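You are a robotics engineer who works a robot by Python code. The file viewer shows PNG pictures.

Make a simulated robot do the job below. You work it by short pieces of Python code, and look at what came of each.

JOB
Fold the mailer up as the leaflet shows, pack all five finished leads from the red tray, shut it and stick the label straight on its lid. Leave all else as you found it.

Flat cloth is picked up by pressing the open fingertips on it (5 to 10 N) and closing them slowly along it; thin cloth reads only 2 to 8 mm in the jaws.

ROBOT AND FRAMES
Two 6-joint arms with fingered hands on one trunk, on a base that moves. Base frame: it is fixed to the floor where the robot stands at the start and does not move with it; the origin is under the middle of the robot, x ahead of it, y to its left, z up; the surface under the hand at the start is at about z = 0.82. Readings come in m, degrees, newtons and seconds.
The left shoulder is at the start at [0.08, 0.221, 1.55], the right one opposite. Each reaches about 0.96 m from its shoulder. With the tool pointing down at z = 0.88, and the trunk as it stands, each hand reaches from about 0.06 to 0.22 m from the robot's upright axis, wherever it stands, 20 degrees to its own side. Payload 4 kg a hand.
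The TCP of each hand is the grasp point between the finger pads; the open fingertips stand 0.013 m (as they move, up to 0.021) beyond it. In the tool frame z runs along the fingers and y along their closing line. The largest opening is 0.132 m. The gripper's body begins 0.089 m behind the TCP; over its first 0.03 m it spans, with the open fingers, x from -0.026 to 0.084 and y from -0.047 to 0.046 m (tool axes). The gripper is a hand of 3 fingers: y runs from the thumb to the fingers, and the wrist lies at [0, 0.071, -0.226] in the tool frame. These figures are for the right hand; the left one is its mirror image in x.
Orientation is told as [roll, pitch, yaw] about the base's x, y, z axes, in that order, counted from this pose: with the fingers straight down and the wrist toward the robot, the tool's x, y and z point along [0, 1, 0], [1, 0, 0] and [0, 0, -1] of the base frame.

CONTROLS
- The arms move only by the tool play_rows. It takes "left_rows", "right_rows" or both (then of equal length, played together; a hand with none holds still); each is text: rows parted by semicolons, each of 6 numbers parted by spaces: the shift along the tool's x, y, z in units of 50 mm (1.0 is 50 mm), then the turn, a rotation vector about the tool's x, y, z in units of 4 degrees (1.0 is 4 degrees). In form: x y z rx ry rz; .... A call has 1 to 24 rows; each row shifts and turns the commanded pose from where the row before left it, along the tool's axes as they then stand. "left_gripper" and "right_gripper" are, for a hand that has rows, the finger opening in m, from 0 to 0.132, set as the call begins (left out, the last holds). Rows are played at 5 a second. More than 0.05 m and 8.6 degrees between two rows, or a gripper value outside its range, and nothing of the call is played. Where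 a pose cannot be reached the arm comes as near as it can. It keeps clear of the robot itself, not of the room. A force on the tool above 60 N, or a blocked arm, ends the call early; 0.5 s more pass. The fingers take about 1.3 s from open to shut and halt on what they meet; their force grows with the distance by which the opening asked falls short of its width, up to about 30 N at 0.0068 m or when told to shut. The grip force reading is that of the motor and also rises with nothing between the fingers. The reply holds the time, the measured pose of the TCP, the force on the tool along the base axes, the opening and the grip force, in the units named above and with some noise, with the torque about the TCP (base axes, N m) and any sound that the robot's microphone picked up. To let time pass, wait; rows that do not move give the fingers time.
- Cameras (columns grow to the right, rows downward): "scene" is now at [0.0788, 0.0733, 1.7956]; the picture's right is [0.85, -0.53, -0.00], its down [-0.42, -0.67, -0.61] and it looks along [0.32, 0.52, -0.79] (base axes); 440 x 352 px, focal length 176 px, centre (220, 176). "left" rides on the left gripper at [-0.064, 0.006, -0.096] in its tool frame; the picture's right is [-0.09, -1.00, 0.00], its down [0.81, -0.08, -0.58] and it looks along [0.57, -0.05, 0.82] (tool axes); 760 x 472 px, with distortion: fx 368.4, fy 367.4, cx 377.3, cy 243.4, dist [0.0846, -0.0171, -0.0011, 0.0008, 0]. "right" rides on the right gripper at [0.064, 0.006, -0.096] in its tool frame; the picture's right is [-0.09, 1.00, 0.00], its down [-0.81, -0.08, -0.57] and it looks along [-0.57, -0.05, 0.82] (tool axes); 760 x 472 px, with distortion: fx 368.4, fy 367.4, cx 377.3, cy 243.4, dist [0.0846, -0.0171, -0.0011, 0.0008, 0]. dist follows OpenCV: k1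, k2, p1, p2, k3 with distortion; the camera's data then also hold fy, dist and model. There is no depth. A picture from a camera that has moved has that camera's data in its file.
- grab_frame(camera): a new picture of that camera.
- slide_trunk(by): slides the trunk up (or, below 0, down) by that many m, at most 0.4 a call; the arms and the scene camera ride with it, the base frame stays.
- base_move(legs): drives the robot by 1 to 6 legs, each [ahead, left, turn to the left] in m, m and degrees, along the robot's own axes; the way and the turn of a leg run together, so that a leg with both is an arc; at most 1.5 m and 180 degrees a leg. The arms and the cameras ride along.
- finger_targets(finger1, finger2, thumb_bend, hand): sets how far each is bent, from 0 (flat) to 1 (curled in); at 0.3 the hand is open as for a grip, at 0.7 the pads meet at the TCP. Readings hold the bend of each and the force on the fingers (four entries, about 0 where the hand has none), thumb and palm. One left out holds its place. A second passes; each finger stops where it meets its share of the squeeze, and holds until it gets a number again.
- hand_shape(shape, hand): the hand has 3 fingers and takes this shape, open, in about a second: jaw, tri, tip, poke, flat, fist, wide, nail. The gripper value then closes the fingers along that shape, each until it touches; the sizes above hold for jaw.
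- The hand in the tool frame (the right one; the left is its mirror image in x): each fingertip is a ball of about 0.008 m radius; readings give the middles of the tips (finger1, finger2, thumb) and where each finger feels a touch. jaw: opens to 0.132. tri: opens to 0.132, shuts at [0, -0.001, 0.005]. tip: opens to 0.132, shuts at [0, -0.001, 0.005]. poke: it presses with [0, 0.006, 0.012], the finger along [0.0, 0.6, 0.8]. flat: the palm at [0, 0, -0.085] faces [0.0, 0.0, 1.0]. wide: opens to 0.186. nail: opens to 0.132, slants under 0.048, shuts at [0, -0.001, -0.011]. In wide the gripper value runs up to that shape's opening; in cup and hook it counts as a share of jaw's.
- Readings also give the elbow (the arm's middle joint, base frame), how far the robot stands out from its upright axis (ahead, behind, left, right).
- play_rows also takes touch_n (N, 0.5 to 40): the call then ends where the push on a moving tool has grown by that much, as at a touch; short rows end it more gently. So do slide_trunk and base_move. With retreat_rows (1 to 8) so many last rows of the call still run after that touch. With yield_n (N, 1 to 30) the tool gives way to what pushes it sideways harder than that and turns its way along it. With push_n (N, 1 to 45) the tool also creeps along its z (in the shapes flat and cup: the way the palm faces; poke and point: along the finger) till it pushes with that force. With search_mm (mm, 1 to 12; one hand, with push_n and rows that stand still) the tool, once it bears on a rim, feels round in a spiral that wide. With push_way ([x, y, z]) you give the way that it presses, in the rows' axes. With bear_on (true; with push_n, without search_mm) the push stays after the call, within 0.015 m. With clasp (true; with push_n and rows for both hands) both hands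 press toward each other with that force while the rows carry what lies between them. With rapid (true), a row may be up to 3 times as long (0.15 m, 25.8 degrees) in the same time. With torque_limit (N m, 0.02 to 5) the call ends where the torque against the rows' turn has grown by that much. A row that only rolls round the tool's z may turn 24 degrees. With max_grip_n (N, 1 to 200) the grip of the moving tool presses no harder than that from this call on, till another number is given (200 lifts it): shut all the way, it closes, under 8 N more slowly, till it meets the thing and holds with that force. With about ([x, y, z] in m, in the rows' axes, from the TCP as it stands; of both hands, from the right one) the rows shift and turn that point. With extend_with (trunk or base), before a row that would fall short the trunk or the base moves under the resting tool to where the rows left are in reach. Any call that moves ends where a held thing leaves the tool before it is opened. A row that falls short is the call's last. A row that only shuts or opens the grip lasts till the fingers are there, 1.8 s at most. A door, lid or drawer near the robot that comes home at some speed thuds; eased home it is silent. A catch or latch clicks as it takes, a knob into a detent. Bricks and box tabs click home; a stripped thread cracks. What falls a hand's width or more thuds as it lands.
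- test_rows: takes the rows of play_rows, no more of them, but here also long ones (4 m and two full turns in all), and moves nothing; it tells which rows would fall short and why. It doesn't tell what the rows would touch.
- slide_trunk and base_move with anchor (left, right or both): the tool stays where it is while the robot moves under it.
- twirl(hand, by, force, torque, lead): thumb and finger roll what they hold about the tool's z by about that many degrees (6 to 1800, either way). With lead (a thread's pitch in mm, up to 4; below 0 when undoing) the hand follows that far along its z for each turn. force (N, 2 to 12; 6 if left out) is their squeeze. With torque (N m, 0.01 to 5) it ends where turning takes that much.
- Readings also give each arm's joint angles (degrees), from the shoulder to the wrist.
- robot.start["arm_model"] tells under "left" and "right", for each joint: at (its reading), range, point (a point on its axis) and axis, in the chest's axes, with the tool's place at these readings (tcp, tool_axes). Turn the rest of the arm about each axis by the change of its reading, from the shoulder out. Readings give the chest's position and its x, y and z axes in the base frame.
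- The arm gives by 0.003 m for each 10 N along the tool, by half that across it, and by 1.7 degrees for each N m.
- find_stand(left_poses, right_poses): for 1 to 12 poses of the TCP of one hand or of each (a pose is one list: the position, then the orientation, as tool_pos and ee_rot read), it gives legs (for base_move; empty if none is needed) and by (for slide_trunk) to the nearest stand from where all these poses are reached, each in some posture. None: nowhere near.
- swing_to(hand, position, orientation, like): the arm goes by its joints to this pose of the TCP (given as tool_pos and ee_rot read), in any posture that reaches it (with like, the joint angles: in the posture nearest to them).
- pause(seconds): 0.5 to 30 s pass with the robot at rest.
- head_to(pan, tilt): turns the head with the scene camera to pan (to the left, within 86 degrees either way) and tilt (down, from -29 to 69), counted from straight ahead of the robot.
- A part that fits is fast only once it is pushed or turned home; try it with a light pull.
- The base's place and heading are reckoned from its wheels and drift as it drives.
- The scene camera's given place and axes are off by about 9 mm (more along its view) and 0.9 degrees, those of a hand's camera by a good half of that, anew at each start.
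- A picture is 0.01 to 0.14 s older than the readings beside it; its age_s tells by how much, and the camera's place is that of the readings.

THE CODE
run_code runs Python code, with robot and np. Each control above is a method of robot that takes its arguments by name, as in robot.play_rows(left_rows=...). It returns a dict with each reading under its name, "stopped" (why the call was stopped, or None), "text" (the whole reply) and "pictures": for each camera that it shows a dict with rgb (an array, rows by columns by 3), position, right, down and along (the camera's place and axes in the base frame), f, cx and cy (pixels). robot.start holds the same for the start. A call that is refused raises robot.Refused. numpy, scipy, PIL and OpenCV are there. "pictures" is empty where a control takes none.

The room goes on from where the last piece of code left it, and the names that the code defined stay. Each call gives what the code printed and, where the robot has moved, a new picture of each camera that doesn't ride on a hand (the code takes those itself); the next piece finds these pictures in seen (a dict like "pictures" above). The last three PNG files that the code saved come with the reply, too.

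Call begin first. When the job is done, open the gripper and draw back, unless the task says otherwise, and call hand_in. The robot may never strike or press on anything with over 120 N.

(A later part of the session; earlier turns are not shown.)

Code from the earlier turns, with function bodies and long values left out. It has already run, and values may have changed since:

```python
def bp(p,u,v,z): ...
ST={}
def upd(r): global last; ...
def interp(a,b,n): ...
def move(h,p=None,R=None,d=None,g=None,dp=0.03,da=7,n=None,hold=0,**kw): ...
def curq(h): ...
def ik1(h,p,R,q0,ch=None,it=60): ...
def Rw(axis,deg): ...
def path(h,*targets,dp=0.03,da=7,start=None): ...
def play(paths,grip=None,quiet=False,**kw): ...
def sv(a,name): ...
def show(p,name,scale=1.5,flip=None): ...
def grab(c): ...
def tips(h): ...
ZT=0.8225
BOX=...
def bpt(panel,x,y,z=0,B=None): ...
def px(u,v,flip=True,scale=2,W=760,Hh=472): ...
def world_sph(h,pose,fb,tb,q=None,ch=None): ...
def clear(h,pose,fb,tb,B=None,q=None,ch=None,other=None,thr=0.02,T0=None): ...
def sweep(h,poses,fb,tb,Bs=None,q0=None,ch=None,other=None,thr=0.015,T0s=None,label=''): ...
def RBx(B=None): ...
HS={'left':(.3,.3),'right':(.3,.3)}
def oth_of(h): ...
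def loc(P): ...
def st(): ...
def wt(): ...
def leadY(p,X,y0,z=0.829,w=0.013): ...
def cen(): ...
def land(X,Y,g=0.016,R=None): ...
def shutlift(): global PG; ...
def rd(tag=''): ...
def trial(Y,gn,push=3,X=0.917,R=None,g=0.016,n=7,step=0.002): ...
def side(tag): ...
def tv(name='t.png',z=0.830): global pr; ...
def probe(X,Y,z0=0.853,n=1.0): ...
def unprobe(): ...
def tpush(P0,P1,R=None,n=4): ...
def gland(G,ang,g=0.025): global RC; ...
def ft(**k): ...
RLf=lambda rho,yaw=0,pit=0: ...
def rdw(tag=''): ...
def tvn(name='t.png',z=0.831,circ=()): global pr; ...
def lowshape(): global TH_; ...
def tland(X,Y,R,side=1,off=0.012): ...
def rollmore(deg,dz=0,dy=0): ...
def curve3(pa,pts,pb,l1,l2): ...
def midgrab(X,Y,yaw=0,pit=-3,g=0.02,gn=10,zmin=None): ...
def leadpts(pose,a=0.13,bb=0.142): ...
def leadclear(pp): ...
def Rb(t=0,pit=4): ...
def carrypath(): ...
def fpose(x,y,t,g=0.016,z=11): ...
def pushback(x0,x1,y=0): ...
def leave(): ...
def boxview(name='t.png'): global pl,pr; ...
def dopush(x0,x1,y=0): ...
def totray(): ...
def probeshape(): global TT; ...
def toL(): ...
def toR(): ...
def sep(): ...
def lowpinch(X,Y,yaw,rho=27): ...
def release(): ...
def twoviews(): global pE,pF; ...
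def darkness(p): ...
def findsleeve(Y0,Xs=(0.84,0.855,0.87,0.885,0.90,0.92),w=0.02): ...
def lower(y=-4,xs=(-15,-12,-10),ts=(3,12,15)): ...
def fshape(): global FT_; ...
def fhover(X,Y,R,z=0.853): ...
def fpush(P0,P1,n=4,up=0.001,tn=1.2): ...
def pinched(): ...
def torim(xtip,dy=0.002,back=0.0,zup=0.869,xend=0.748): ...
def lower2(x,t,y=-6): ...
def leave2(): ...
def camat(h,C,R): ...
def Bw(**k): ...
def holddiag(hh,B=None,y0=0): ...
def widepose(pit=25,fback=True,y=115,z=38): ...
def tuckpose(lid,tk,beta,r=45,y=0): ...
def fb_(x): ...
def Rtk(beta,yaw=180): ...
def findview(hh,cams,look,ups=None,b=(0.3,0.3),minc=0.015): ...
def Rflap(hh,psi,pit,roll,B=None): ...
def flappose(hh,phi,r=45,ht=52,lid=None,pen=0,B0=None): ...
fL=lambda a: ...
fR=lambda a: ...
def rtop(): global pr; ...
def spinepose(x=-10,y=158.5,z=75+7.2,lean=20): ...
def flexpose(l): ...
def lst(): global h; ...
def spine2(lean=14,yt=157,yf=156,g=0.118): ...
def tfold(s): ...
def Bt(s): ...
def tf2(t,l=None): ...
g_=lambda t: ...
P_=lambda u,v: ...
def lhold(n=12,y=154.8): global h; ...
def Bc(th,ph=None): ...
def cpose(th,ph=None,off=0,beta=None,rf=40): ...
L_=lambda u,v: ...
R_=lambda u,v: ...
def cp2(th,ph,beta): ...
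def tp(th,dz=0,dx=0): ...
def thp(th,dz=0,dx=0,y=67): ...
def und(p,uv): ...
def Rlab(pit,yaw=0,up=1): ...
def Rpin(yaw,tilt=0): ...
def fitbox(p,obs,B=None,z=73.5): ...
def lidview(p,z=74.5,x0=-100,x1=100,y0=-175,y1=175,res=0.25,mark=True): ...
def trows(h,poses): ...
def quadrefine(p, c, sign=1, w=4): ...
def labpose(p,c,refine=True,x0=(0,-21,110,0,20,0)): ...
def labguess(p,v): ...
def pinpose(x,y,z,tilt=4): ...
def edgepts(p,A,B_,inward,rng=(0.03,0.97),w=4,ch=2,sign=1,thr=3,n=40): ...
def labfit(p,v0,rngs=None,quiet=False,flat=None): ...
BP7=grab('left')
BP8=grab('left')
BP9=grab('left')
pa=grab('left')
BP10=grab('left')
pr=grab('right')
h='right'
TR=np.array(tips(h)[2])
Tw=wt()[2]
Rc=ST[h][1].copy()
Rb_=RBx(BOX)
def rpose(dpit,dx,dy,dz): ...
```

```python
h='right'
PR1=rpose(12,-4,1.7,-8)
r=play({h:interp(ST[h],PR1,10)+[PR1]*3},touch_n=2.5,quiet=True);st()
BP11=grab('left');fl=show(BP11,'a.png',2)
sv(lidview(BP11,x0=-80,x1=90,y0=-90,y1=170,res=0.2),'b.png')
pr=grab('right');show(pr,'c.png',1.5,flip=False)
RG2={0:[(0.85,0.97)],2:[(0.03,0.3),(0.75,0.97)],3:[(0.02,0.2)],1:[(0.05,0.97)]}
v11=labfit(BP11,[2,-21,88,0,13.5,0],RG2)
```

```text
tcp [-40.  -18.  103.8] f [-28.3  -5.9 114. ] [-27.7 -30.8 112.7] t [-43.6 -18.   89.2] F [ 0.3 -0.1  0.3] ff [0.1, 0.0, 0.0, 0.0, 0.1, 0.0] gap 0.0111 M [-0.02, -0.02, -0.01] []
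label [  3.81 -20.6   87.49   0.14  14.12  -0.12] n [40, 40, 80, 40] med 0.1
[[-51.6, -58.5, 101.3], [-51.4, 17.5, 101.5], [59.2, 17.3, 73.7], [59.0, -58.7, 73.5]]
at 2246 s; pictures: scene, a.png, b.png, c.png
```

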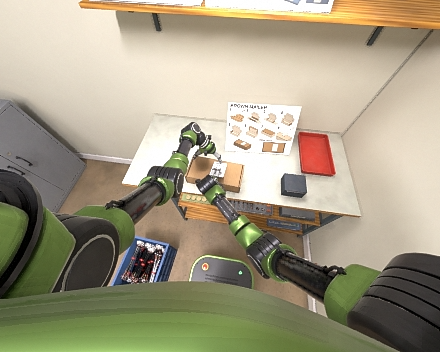

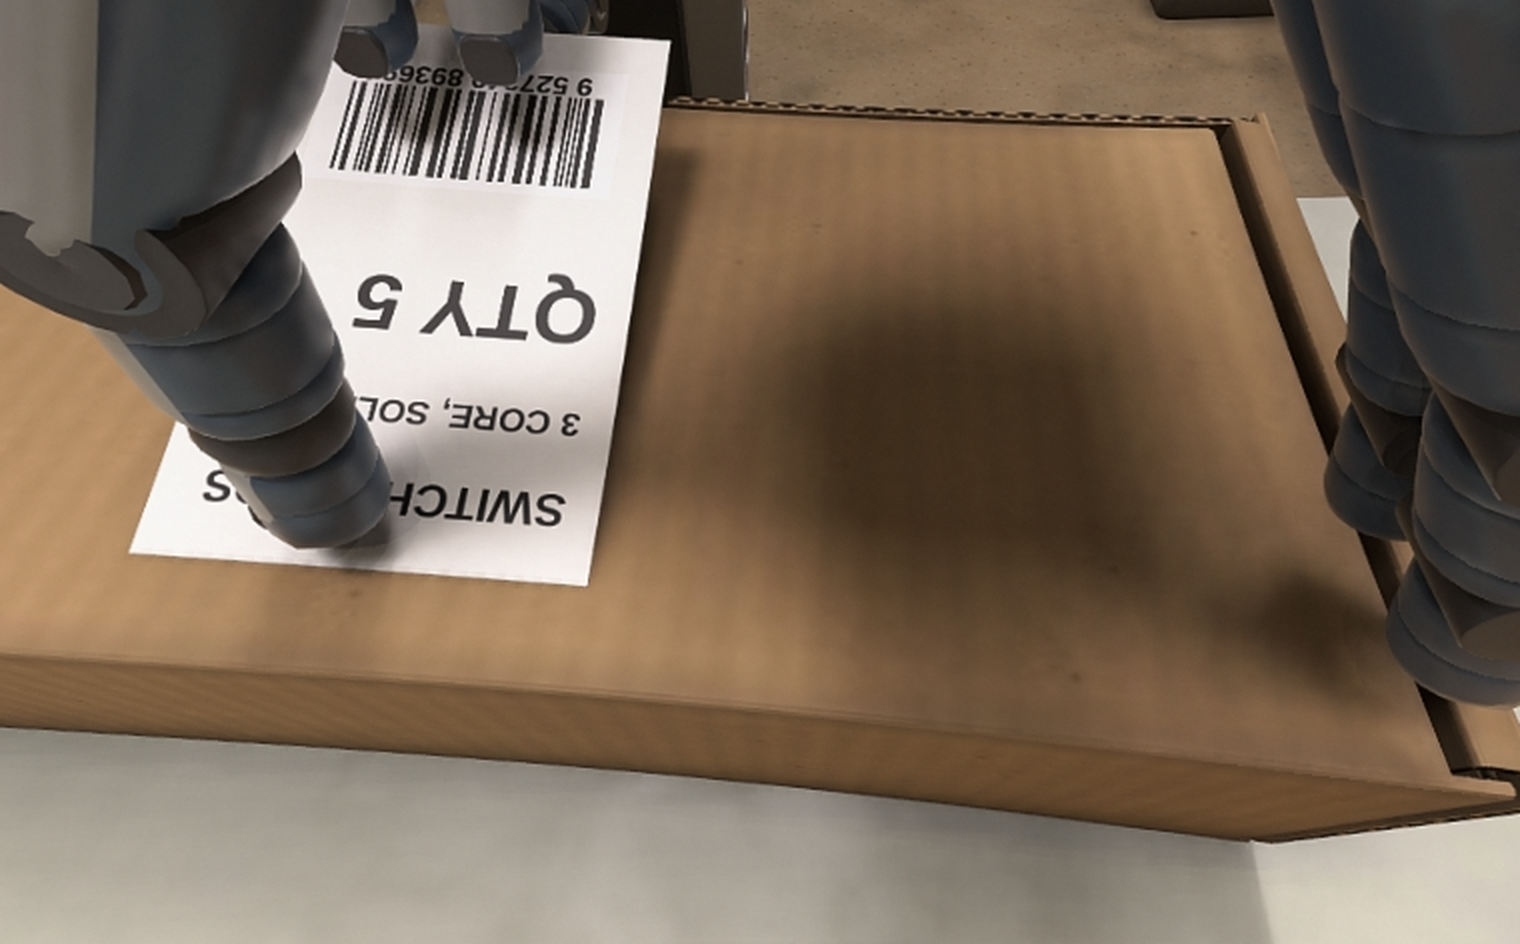

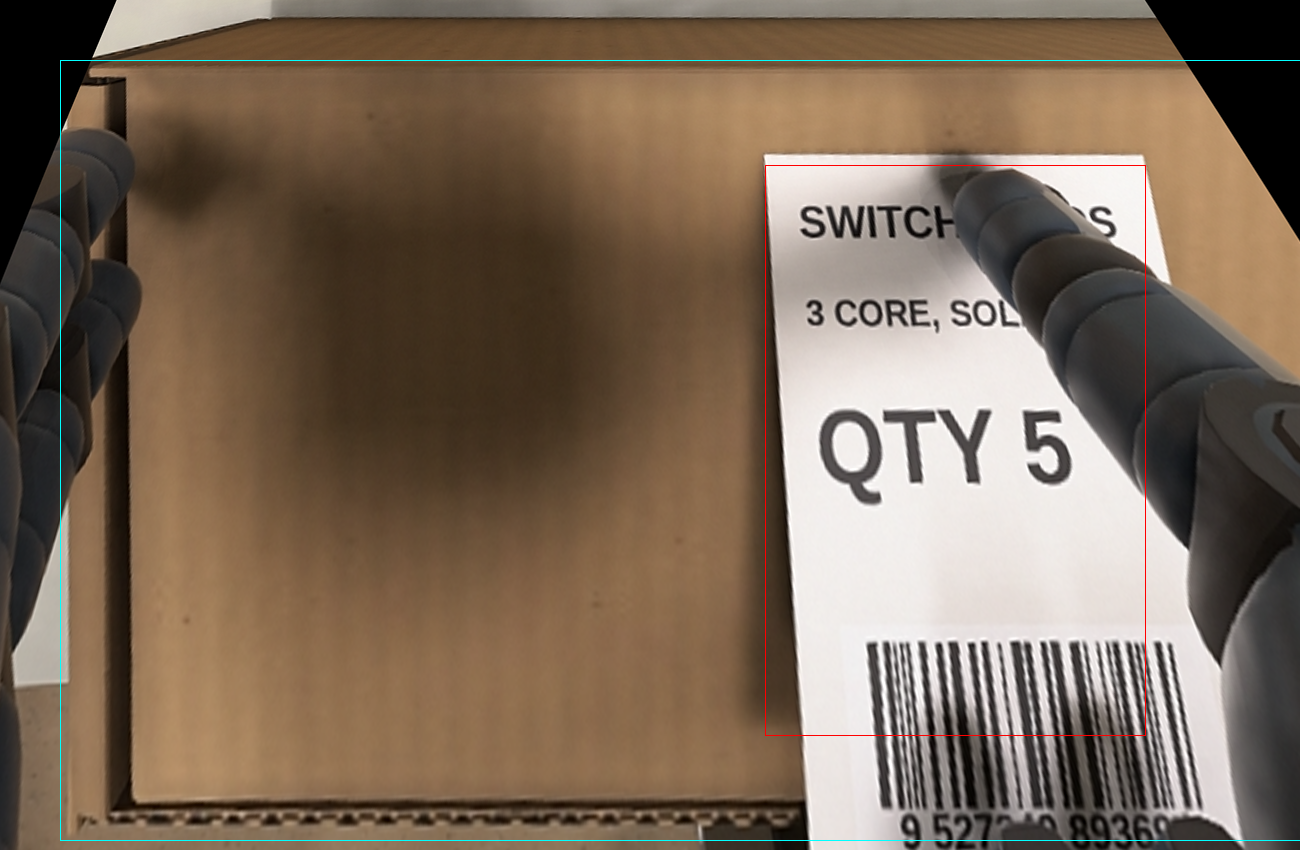

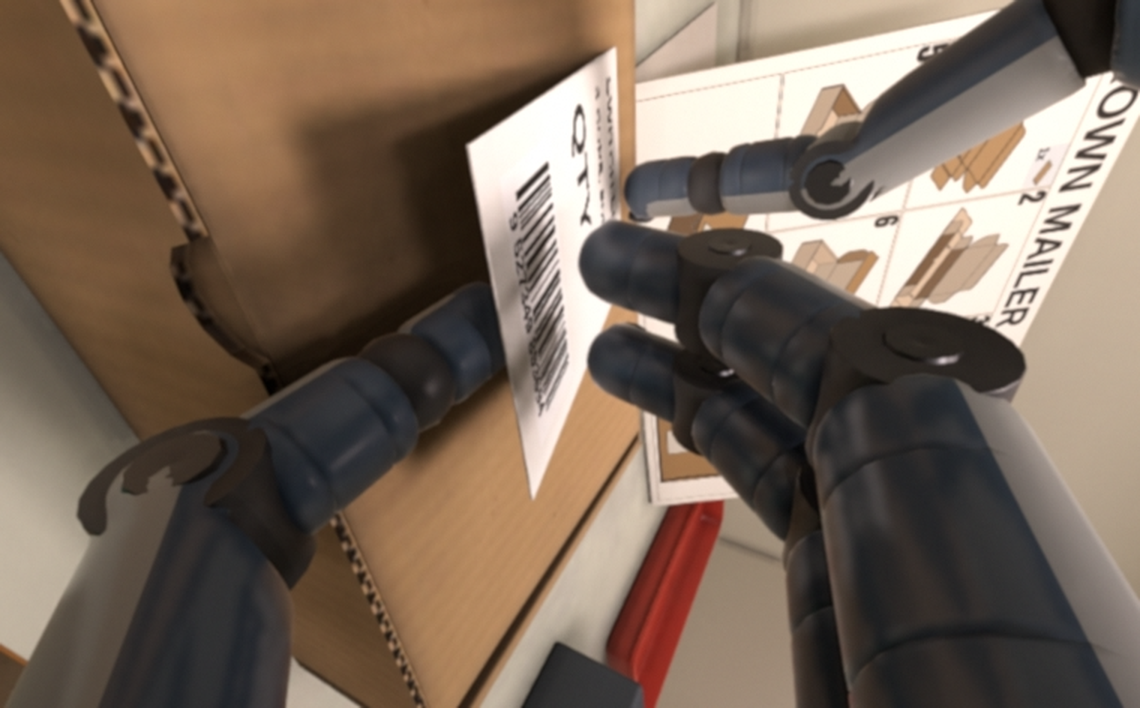

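```python
h='left'
r=move(h,d=RBx(BOX)@[-0.002,-0.001,0],hold=2,quiet=True)
r=move(h,d=[0,0,-0.008],dp=0.0008,touch_n=1.5,quiet=True);lst()
def far_edge(p):
    out=[]
    for rg in [(0.04,0.3),(0.75,0.96)]:
        e=edgepts(p,bpt('floor',58,17,74.5),bpt('floor',58,-59,74.5),RBx(BOX)@[-1,0,0],rg,w=12,thr=6,n=12)
        out.append(np.median([loc(bp(p,*uv,ZT+0.0748))[:2] for uv in e],0).round(1).tolist() if e else None)
    e=edgepts(p,bpt('floor',52,17,75.5),bpt('floor',46,17,76),RBx(BOX)@[0,-1,0],w=12,thr=6,n=8)
    print('far edge',out,'left edge y',np.median([loc(bp(p,*uv,ZT+0.0765))[1] for uv in e]).round(1) if e else None)
far_edge(BP11);BP12=grab('left');far_edge(BP12)
h='right'
r=move(h,d=RBx(BOX)@[-0.008,0,0],dp=0.001,hold=2,quiet=True);st();lst()
BP13=grab('left');far_edge(BP13);fl=show(BP13,'a.png',2)
pr=grab('right');show(pr,'c.png',1.5,flip=False)
```

```text
!! stopped in row 8 (left hand): the force on the tool changed by as much as was asked; the commanded pose now lies on the row's line, as far along as the tool got
tcp [51.4 48.2 87.8] f [ 63.3 137.5  90.5] [ 39.5 137.3  89.4] t [ 50.9 -22.5  83. ] F [-1.2 -0.1  0.6] ff [0.1, 0.0, 0.0, 0.0, 1.0, 0.0] gap 0.1444 M [-0.08, 0.0, -0.02] []
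[None, None, array([ 49.6, -24.2,  75.9])] [0.15, 0.16, 0.33]
far edge [[59.2, 4.2], [59.2, -47.8]] left edge y 17.2
far edge [[60.6, 4.4], [60.4, -47.2]] left edge y 17.7
tcp [-47.5 -17.4 106.2] f [-35.8  -5.3 116.4] [-35.2 -30.2 115.1] t [-51.2 -17.3  91.6] F [0.  0.1 0.4] ff [0.1, 0.1, 0.0, 0.0, 0.0, 0.1] gap 0.011 M [0.0, 0.0, 0.0] []
tcp [50.2 48.6 87.4] f [ 62.3 137.9  90.4] [ 38.5 137.7  89.3] t [ 51.1 -22.1  83.1] F [-0.4 -0.1  0.3] ff [0.0, 0.1, 0.0, 0.0, 0.5, 0.0] gap 0.1451 M [-0.06, 0.01, 0.0] []
[None, None, array([ 47.6, -21.4,  75.6])] [0.15, 0.16, 0.33]
far edge [[57.0, 3.7], [57.6, -48.4]] left edge y 19.8
at 2252 s; pictures: scene, a.png, c.png
```

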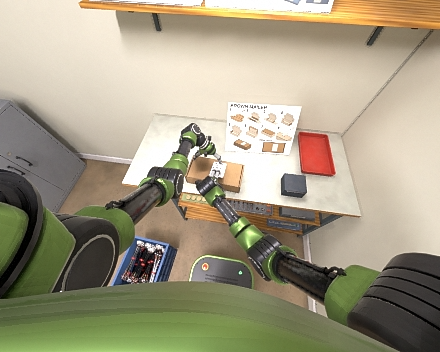

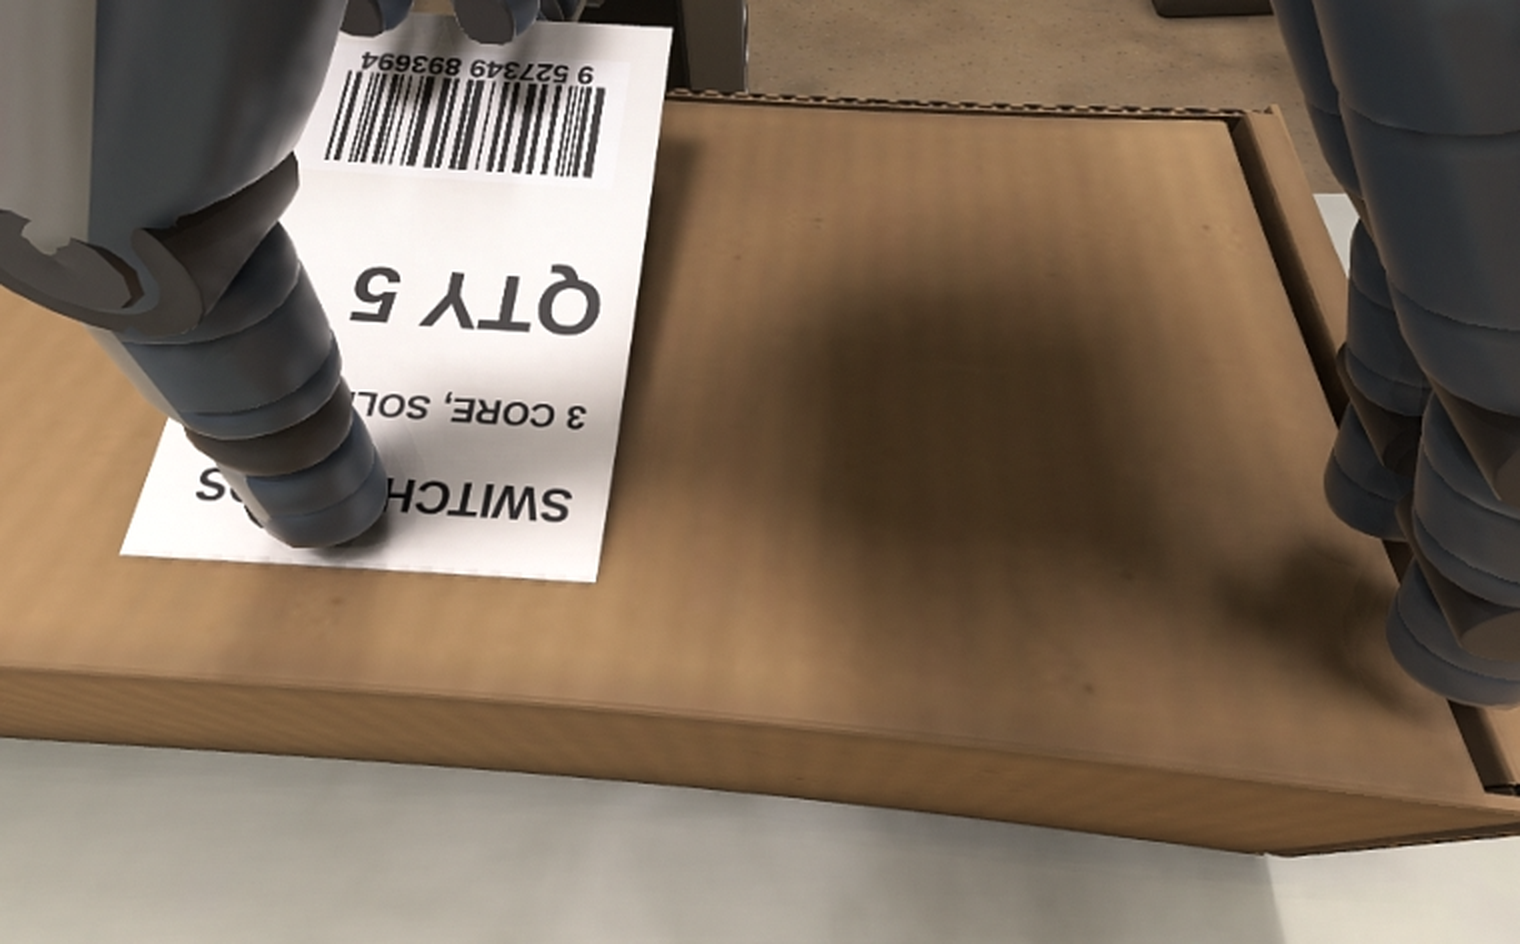

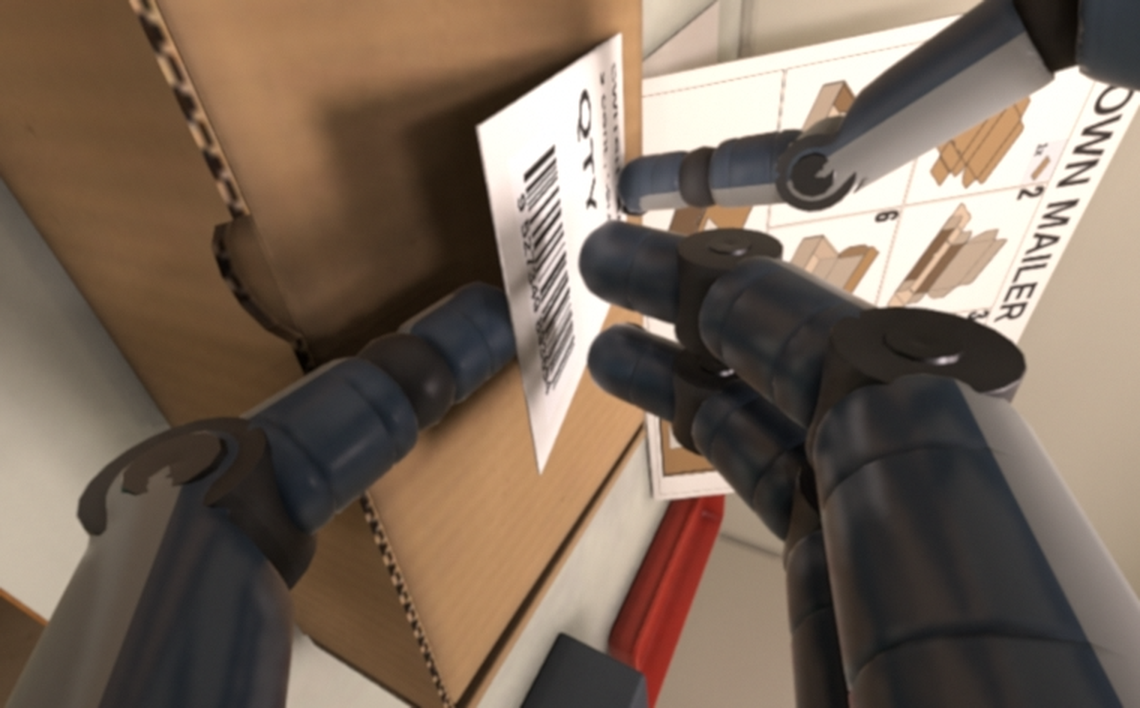

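```python
h='left'
r=move(h,d=[0,0,-0.0012],dp=0.0006,hold=3,quiet=True);lst()
BP14=grab('left');far_edge(BP14);v14=labfit(BP14,[2,-19.5,88,0,14.5,0.4],RG2)
sv(lidview(BP14,x0=-80,x1=90,y0=-90,y1=170,res=0.2),'b.png')
```

```text
tcp [50.  48.2 87.2] f [ 61.7 137.6  89.9] [ 37.9 137.3  88.8] t [ 50.5 -21.4  83.1] F [0.7 0.9 2.4] ff [0.0, 0.1, 0.1, 0.0, 2.5, 0.1] gap 0.1451 M [-0.18, -0.05, 0.02] []
[None, None, array([ 46.9, -27. ,  75.5])] [0.15, 0.16, 0.32]
far edge [[57.7, 3.8], [58.4, -48.2]] left edge y 19.8
label [  3.25 -18.16  89.04   0.31  13.43   0.77] n [40, 40, 80, 40] med 0.12
[[-51.7, -56.9, 102.1], [-52.6, 19.1, 102.5], [58.2, 20.6, 76.0], [59.2, -55.4, 75.6]]
at 2253 s; pictures: scene, b.png
```

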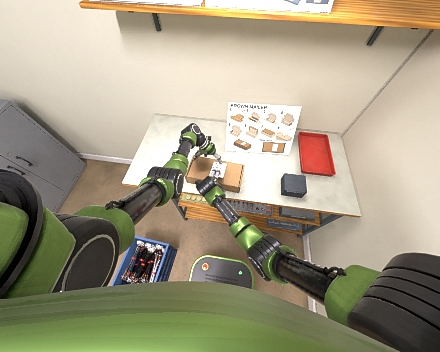

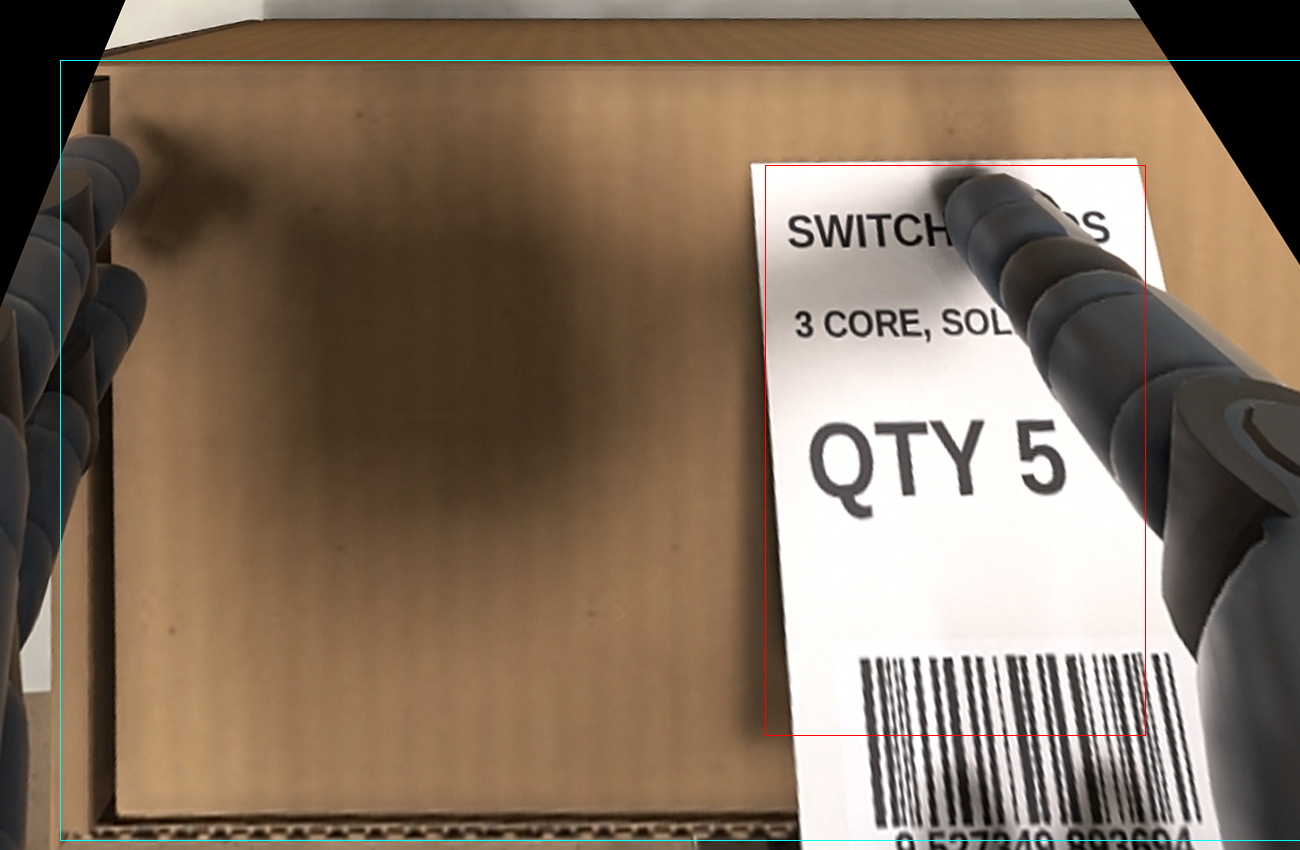

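```python
h='left'
r=move(h,d=RBx(BOX)@[0,-0.0015,0],dp=0.0005,hold=3,quiet=True);lst()
BP15=grab('left');far_edge(BP15);v15=labfit(BP15,v14,RG2)
sv(lidview(BP15,x0=-80,x1=90,y0=-90,y1=170,res=0.2),'b.png')
```

```text
tcp [50.2 46.4 86.4] f [ 62.1 135.8  89.3] [ 38.3 135.6  88.2] t [ 49.6 -30.9  87.2] F [-0.7  0.1 -0.2] ff [0.0, 0.1, 0.0, 0.0, 0.0, 0.0] gap 0.152 M [0.0, 0.02, -0.02] []
[] [0.15, 0.16, 0.36]
far edge [[56.7, 3.6], [57.2, -48.7]] left edge y 15.6
label [  1.79 -16.73  88.39  -0.53  14.25   0.59] n [30, 0, 75, 0] med 0.12
[[-53.0, -55.3, 102.8], [-53.9, 20.7, 102.1], [56.6, 21.8, 74.0], [57.5, -54.2, 74.7]]
at 2255 s; pictures: scene, b.png
```

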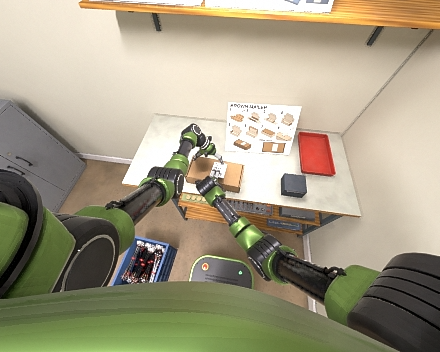

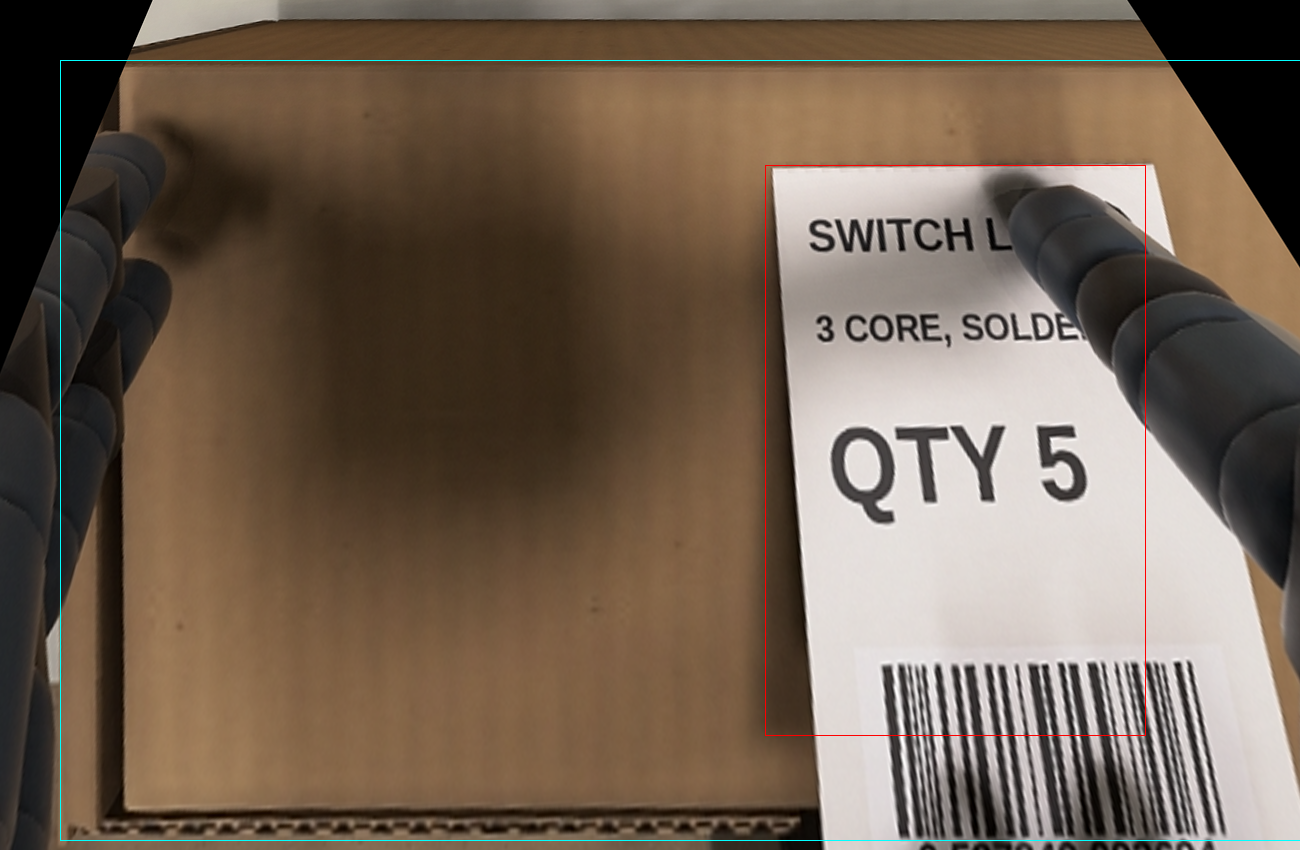

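```python
h='left'
r=move(h,d=[0,0,0.014],dp=0.005,quiet=True)
r=move(h,g=0.05,hold=5,quiet=True);st();print(tips(h),last['left_shape']);HS['left']=(0.55,0.55)
TL=np.array(tips(h)[2])
def pinpose(x,y,z,tilt=3,roll_=3): 
    R=RBx(BOX)@Rw([1,0,0],roll_)@RBx(BOX).T@Rpin(90,tilt);return bpt('floor',x,y,z)-R@TL,R
for tilt in (1,3,5):
    P2=pinpose(49,-22,98,tilt);P3=pinpose(49,-22,83,tilt)
    print([loc(P3[0]+P3[1]@t).round(1) for t in tips(h)])
    sweep(h,path(h,P2,P3,dp=0.01),0.55,0.55,None,other=oth_of(h),thr=0.05)
```

```text
tcp [ 50.3  47.5 101.2] f [62.7 80.6 96.9] [38.1 79.3 94.8] t [50.3 13.3 97.3] F [-0.7 -0.1 -0.2] ff [0.1, 0.0, 0.0, 0.0, 0.0, 0.0] gap 0.0506 M [0.01, 0.01, 0.0] []
[[-0.0121  0.0331  0.005 ]
 [ 0.0126  0.0318  0.0054]
 [ 0.0003 -0.0342  0.0041]] jaw
[array([61.4, 45.2, 85.8]), array([36.7, 44. , 84.9]), array([ 49., -22.,  83.])]
 left q [0, 38, 42, 40, -83, 78] -> [-3, 41, 35, 38, -78, 80] margin 32 minq2 38 bad [] | elbow/other 13@3, forearm/other 31@3, box/other 48@5
[array([61.4, 45.2, 86.3]), array([36.8, 44. , 84.5]), array([ 49., -22.,  83.])]
 left q [1, 37, 43, 40, -83, 78] -> [-3, 38, 40, 38, -79, 80] margin 32 minq2 37 bad [] | elbow/other 7@4, forearm/other 25@4, box/other 44@5
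[array([61.4, 45.2, 86.7]), array([36.9, 44. , 84.1]), array([ 49., -22.,  83.])]
 left q [1, 37, 44, 40, -83, 78] -> [-3, 36, 44, 38, -78, 80] margin 32 minq2 35 bad [] | elbow/other 1@5, forearm/other 19@5, box/other 40@5
at 2259 s; pictures: scene
```

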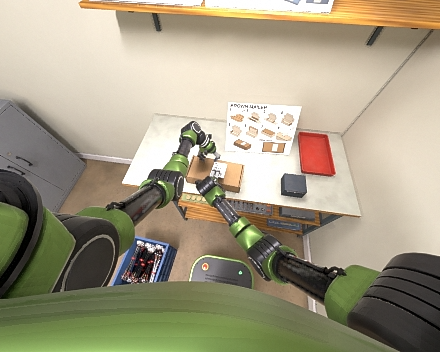

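```python
def pinpose(x,y,z,tilt=3,roll_=3,yaw=90): 
    R=RBx(BOX)@Rw([1,0,0],roll_)@RBx(BOX).T@Rpin(yaw,tilt);return bpt('floor',x,y,z)-R@TL,R
RE=(ST['right'][0]+RBx(BOX)@[-0.025,0,0],ST['right'][1]);qRE,e=ik1('right',*RE,curq('right'));oRE=world_sph('right',RE,0.66,0.66,qRE)
for y in (-12,-2):
  for yaw,tilt,ro in [(90,0,2),(90,1,1),(80,2,2),(100,0,2)]:
    P3=pinpose(49,y,83,tilt,ro,yaw)
    sweep(h,[pinpose(49,y,97,tilt,ro,yaw),P3],0.55,0.55,None,other=oth_of(h),thr=0.04,label=str((y,yaw,tilt,ro)))
    sweep(h,[P3],0.55,0.55,None,other=oRE,thr=0.04,label='     end')
print(clear(h,ST[h],0.55,0.55,None,curq(h),None,oth_of(h),0.06))
```

```text
(-12, 90, 0, 2) left q [-2, 41, 37, 38, -82, 81] -> [-2, 43, 31, 39, -79, 78] margin 29 minq2 41 bad [] | elbow/other 24@0
     end left q [-2, 43, 31, 39, -79, 78] -> [-2, 43, 31, 39, -79, 78] margin 29 minq2 43 bad [] | elbow/other 35@0
(-12, 90, 1, 1) left q [-1, 40, 39, 39, -82, 80] -> [-1, 42, 33, 40, -79, 77] margin 31 minq2 40 bad [] | elbow/other 22@0, forearm/other 40@0
     end left q [-1, 42, 33, 40, -79, 77] -> [-1, 42, 33, 40, -79, 77] margin 31 minq2 42 bad [] | elbow/other 32@0
(-12, 80, 2, 2) left q [-2, 45, 30, 37, -84, 70] -> [-2, 49, 19, 38, -78, 66] margin 17 minq2 45 bad [] | elbow/other 37@0
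     end left q [-2, 49, 19, 38, -78, 66] -> [-2, 49, 19, 38, -78, 66] margin 17 minq2 49 bad [] | 
(-12, 100, 0, 2) left q [-2, 36, 47, 38, -79, 91] -> [-2, 37, 42, 39, -76, 89] margin 36 minq2 36 bad [] | elbow/other 8@1, forearm/other 26@1
     end left q [-2, 37, 42, 39, -76, 89] -> [-2, 37, 42, 39, -76, 89] margin 39 minq2 37 bad [] | elbow/other 12@0, forearm/other 30@0
(-2, 90, 0, 2) left q [-1, 41, 37, 38, -82, 80] -> [-1, 43, 30, 39, -79, 77] margin 28 minq2 41 bad [] | elbow/other 29@0
     end left q [-1, 43, 30, 39, -79, 77] -> [-1, 43, 30, 39, -79, 77] margin 28 minq2 43 bad [] | elbow/other 40@0
(-2, 90, 1, 1) left q [0, 40, 38, 39, -82, 79] -> [0, 42, 32, 40, -79, 77] margin 30 minq2 40 bad [] | elbow/other 27@0
     end left q [0, 42, 32, 40, -79, 76] -> [0, 42, 32, 40, -79, 76] margin 30 minq2 42 bad [] | elbow/other 36@0
(-2, 80, 2, 2) left q [-1, 45, 29, 37, -84, 69] -> [-1, 50, 17, 38, -78, 65] margin 15 minq2 45 bad [] | 
     end left q [-1, 50, 17, 38, -78, 65] -> [-1, 50, 17, 38, -78, 65] margin 15 minq2 50 bad [] | 
(-2, 100, 0, 2) left q [-1, 36, 46, 39, -79, 90] -> [-1, 37, 42, 39, -77, 88] margin 36 minq2 36 bad [] | elbow/other 13@1, forearm/other 31@1
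     end left q [-1, 37, 42, 39, -77, 88] -> [-1, 37, 42, 39, -77, 88] margin 38 minq2 37 bad [] | elbow/other 17@0, forearm/other 35@0
{'forearm/other': np.float64(0.04250049092697513), 'elbow/other': np.float64(0.024500490926975142)}
at 2259 s; pictures: none, as the robot has not moved
```

```python
h='left'
P2=pinpose(49,-12,95,0,2,90)
r=play({h:path(h,P2,dp=0.005)+[P2]*3},touch_n=3,quiet=True);st()
BP16=grab('left');fl=show(BP16,'a.png',2);sv(lidview(BP16,x0=-80,x1=90,y0=-110,y1=170,res=0.2),'b.png')
pr=grab('right');show(pr,'c.png',1.5,flip=False)
```

```text
tcp [47.6 20.1 99.1] f [59.8 53.3 95.4] [35.1 52.  94.8] t [ 47.3 -14.   93.7] F [ 0.1 -0.4 -0.2] ff [0.0, 0.0, 0.0, 0.0, 0.0, 0.0] gap 0.0505 M [-0.02, 0.01, 0.01] []
at 2261 s; pictures: scene, a.png, b.png, c.png
```

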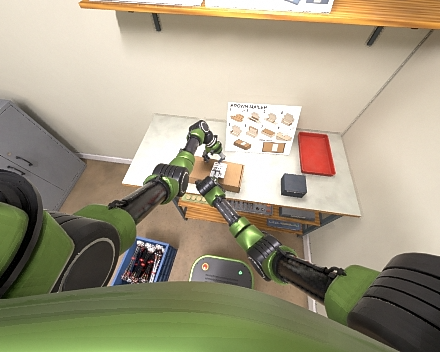

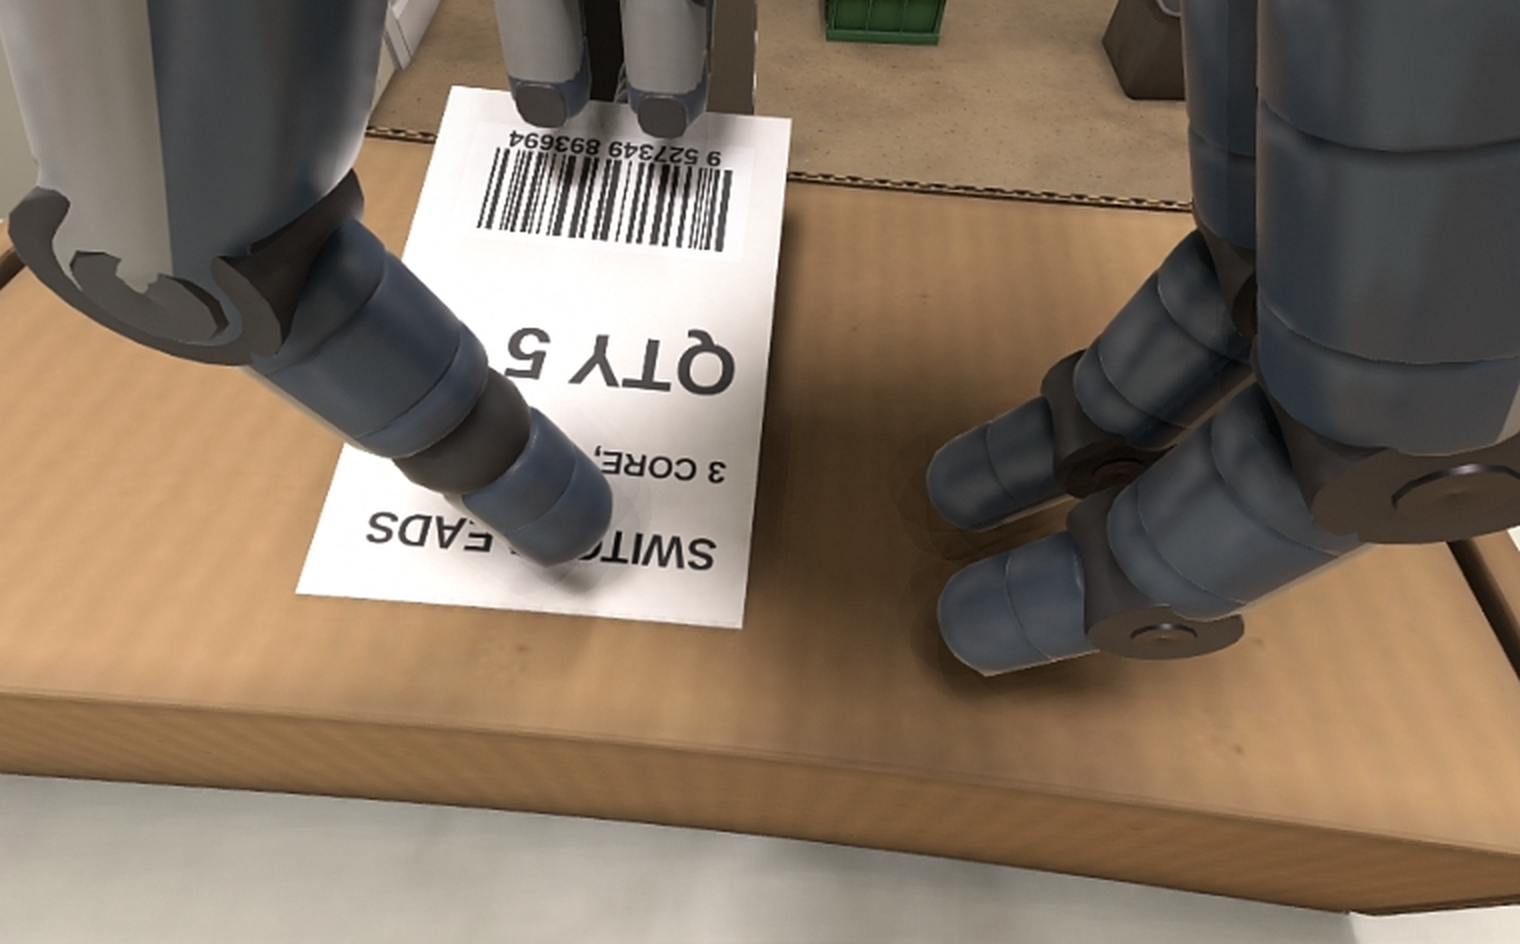

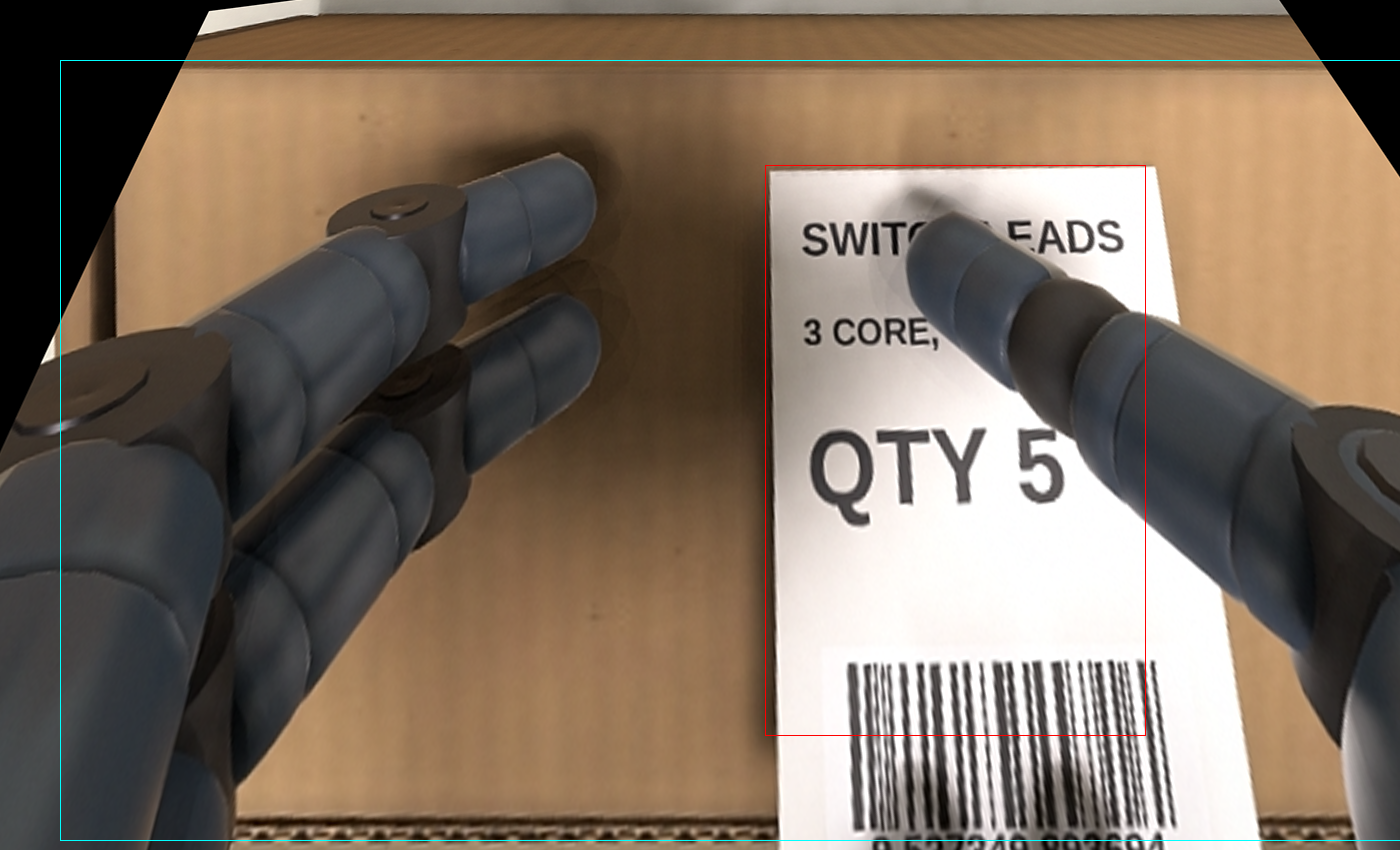

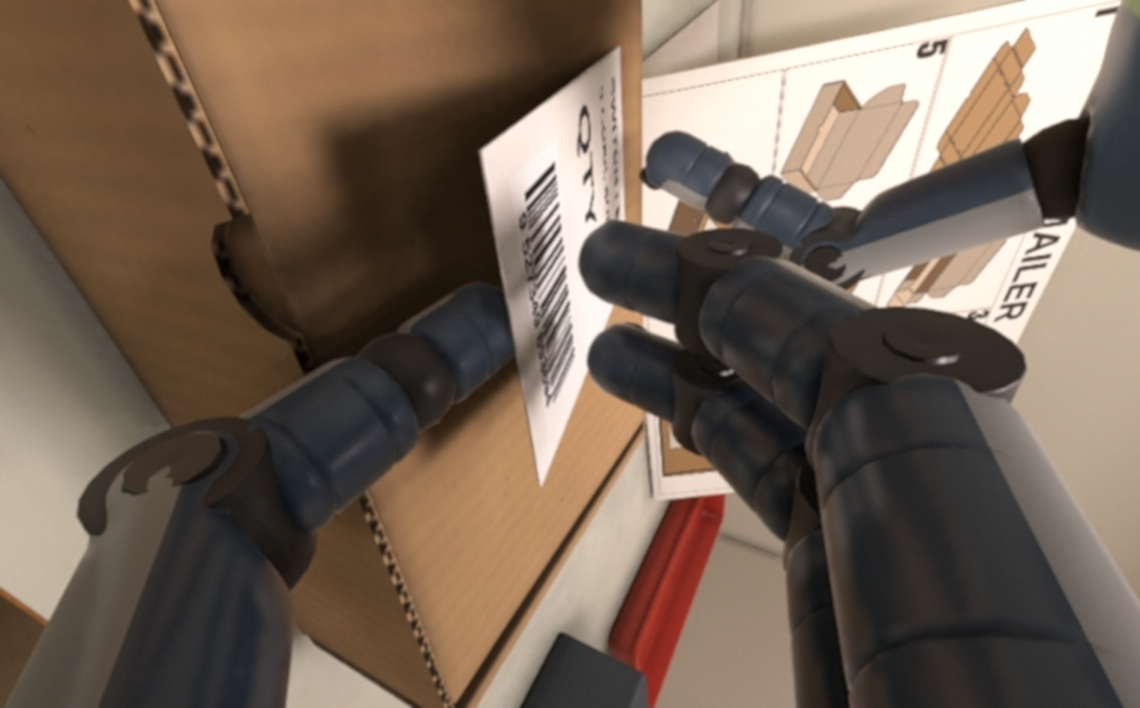

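```python
RG3={0:[(0.02,0.15),(0.82,0.97)],2:[(0.03,0.97)],3:[(0.02,0.2),(0.65,0.97)],1:[(0.03,0.97)]}
v16=labfit(BP16,[1.5,-22.5,88.5,0,14.3,0.6],RG3)
h='right'
r=move(h,d=RBx(BOX)@[0.003,0.0013,0],dp=0.001,hold=3,quiet=True);st()
BP17=grab('left');v17=labfit(BP17,v16+[2,0.6,0,0,0,-0.6],RG3)
sv(lidview(BP17,x0=-80,x1=90,y0=-110,y1=170,res=0.2),'b.png')
```

```text
label [  1.77 -22.3   89.45   0.05  13.96   0.58] n [80, 40, 40, 80] med 0.11
[[-53.2, -60.9, 103.2], [-53.9, 15.1, 103.2], [56.7, 16.3, 75.7], [57.5, -59.7, 75.7]]
tcp [-45.2 -17.4 104.8] f [-33.4  -5.3 115. ] [-32.9 -30.2 113.7] t [-48.8 -17.3  90.2] F [-0.5 -0.2 -0.2] ff [0.0, 0.1, 0.0, 0.0, 0.0, 0.0] gap 0.011 M [0.0, 0.02, -0.02] []
label [  2.92 -21.6   89.66   0.1   14.14  -0.19] n [80, 40, 40, 80] med 0.12
[[-52.5, -59.4, 103.5], [-52.2, 16.6, 103.6], [58.3, 16.2, 75.8], [58.1, -59.8, 75.7]]
at 2262 s; pictures: scene, b.png
```

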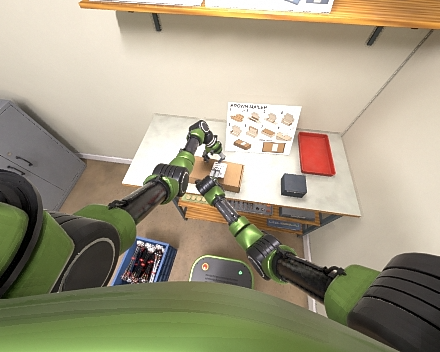

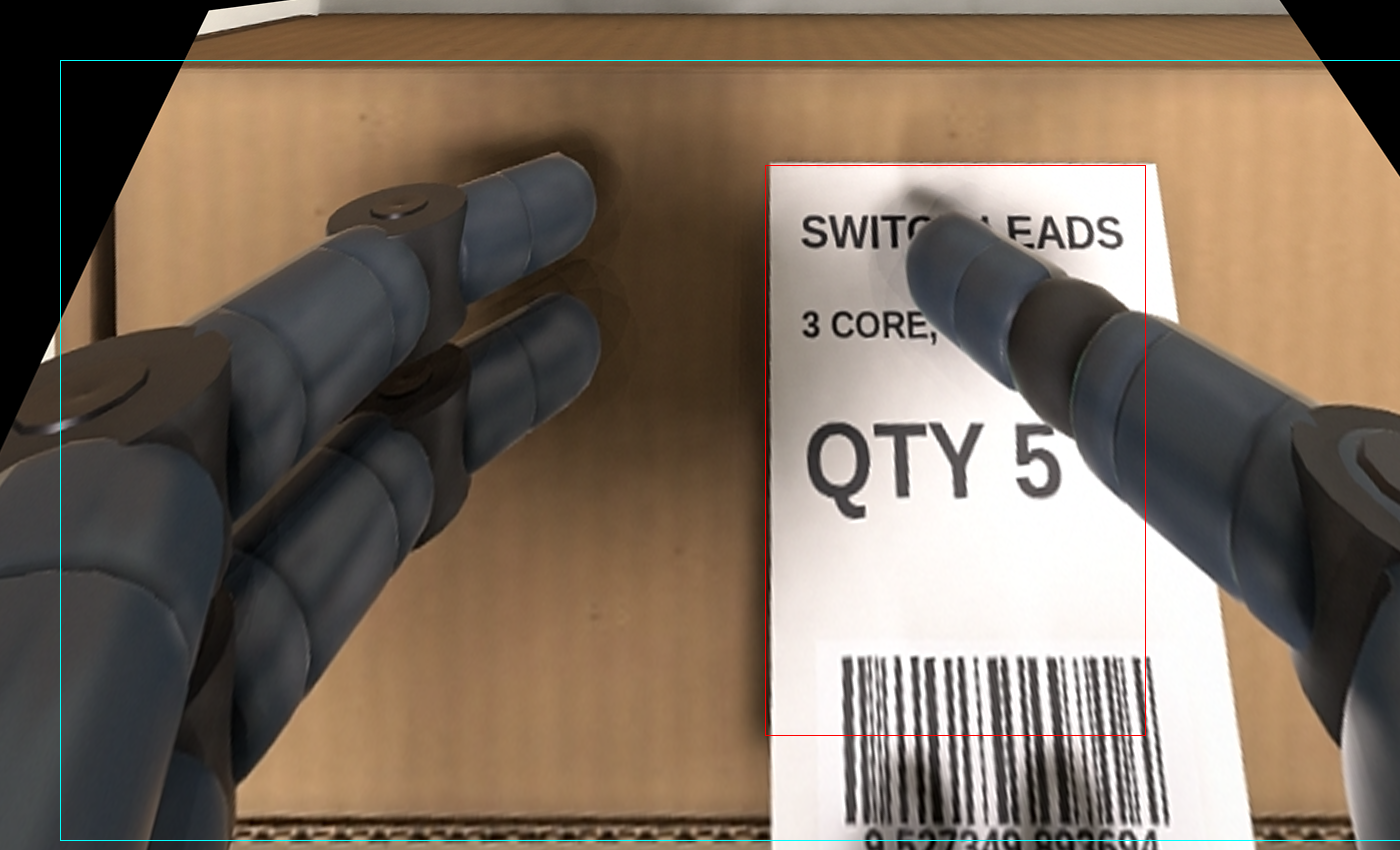

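```python
h='left'
r=move(h,d=RBx(BOX)@[0.003,0,-0.003],dp=0.002,hold=2,quiet=True);st()
r=move(h,d=[0,0,-0.009],dp=0.0007,touch_n=1.8,quiet=True);lst()
BP18=grab('left');v18=labfit(BP18,v17,RG3)
fl=show(BP18,'a.png',2)
pr=grab('right');show(pr,'c.png',1.5,flip=False)
```

```text
tcp [52.5 21.  95.3] f [64.7 54.2 91.5] [40. 53. 91.] t [ 52.1 -13.   90. ] F [ 0.  -0.6 -0.2] ff [0.0, 0.0, 0.0, 0.0, 0.0, 0.0] gap 0.0505 M [0.01, 0.03, 0.0] []
!! stopped in row 12 (left hand): the force on the tool changed by as much as was asked; the commanded pose now lies on the row's line, as far along as the tool got
tcp [52.9 22.2 91.6] f [65.1 55.5 87.7] [40.4 54.2 87.2] t [ 52.6 -11.8  86.4] F [0.7 0.9 1.8] ff [0.0, 0.0, 0.0, 0.0, 1.5, 0.0] gap 0.0508 M [-0.06, 0.01, 0.0] []
[None, None, array([ 47.5, -14.5,  76. ])] [0.55, 0.55, 0.54]
label [  2.1  -20.94  88.87   0.1   14.01  -0.12] n [80, 40, 39, 80] med 0.09
[[-53.3, -58.8, 102.6], [-53.1, 17.2, 102.7], [57.5, 16.9, 75.1], [57.3, -59.1, 75.0]]
at 2266 s; pictures: scene, a.png, c.png
```

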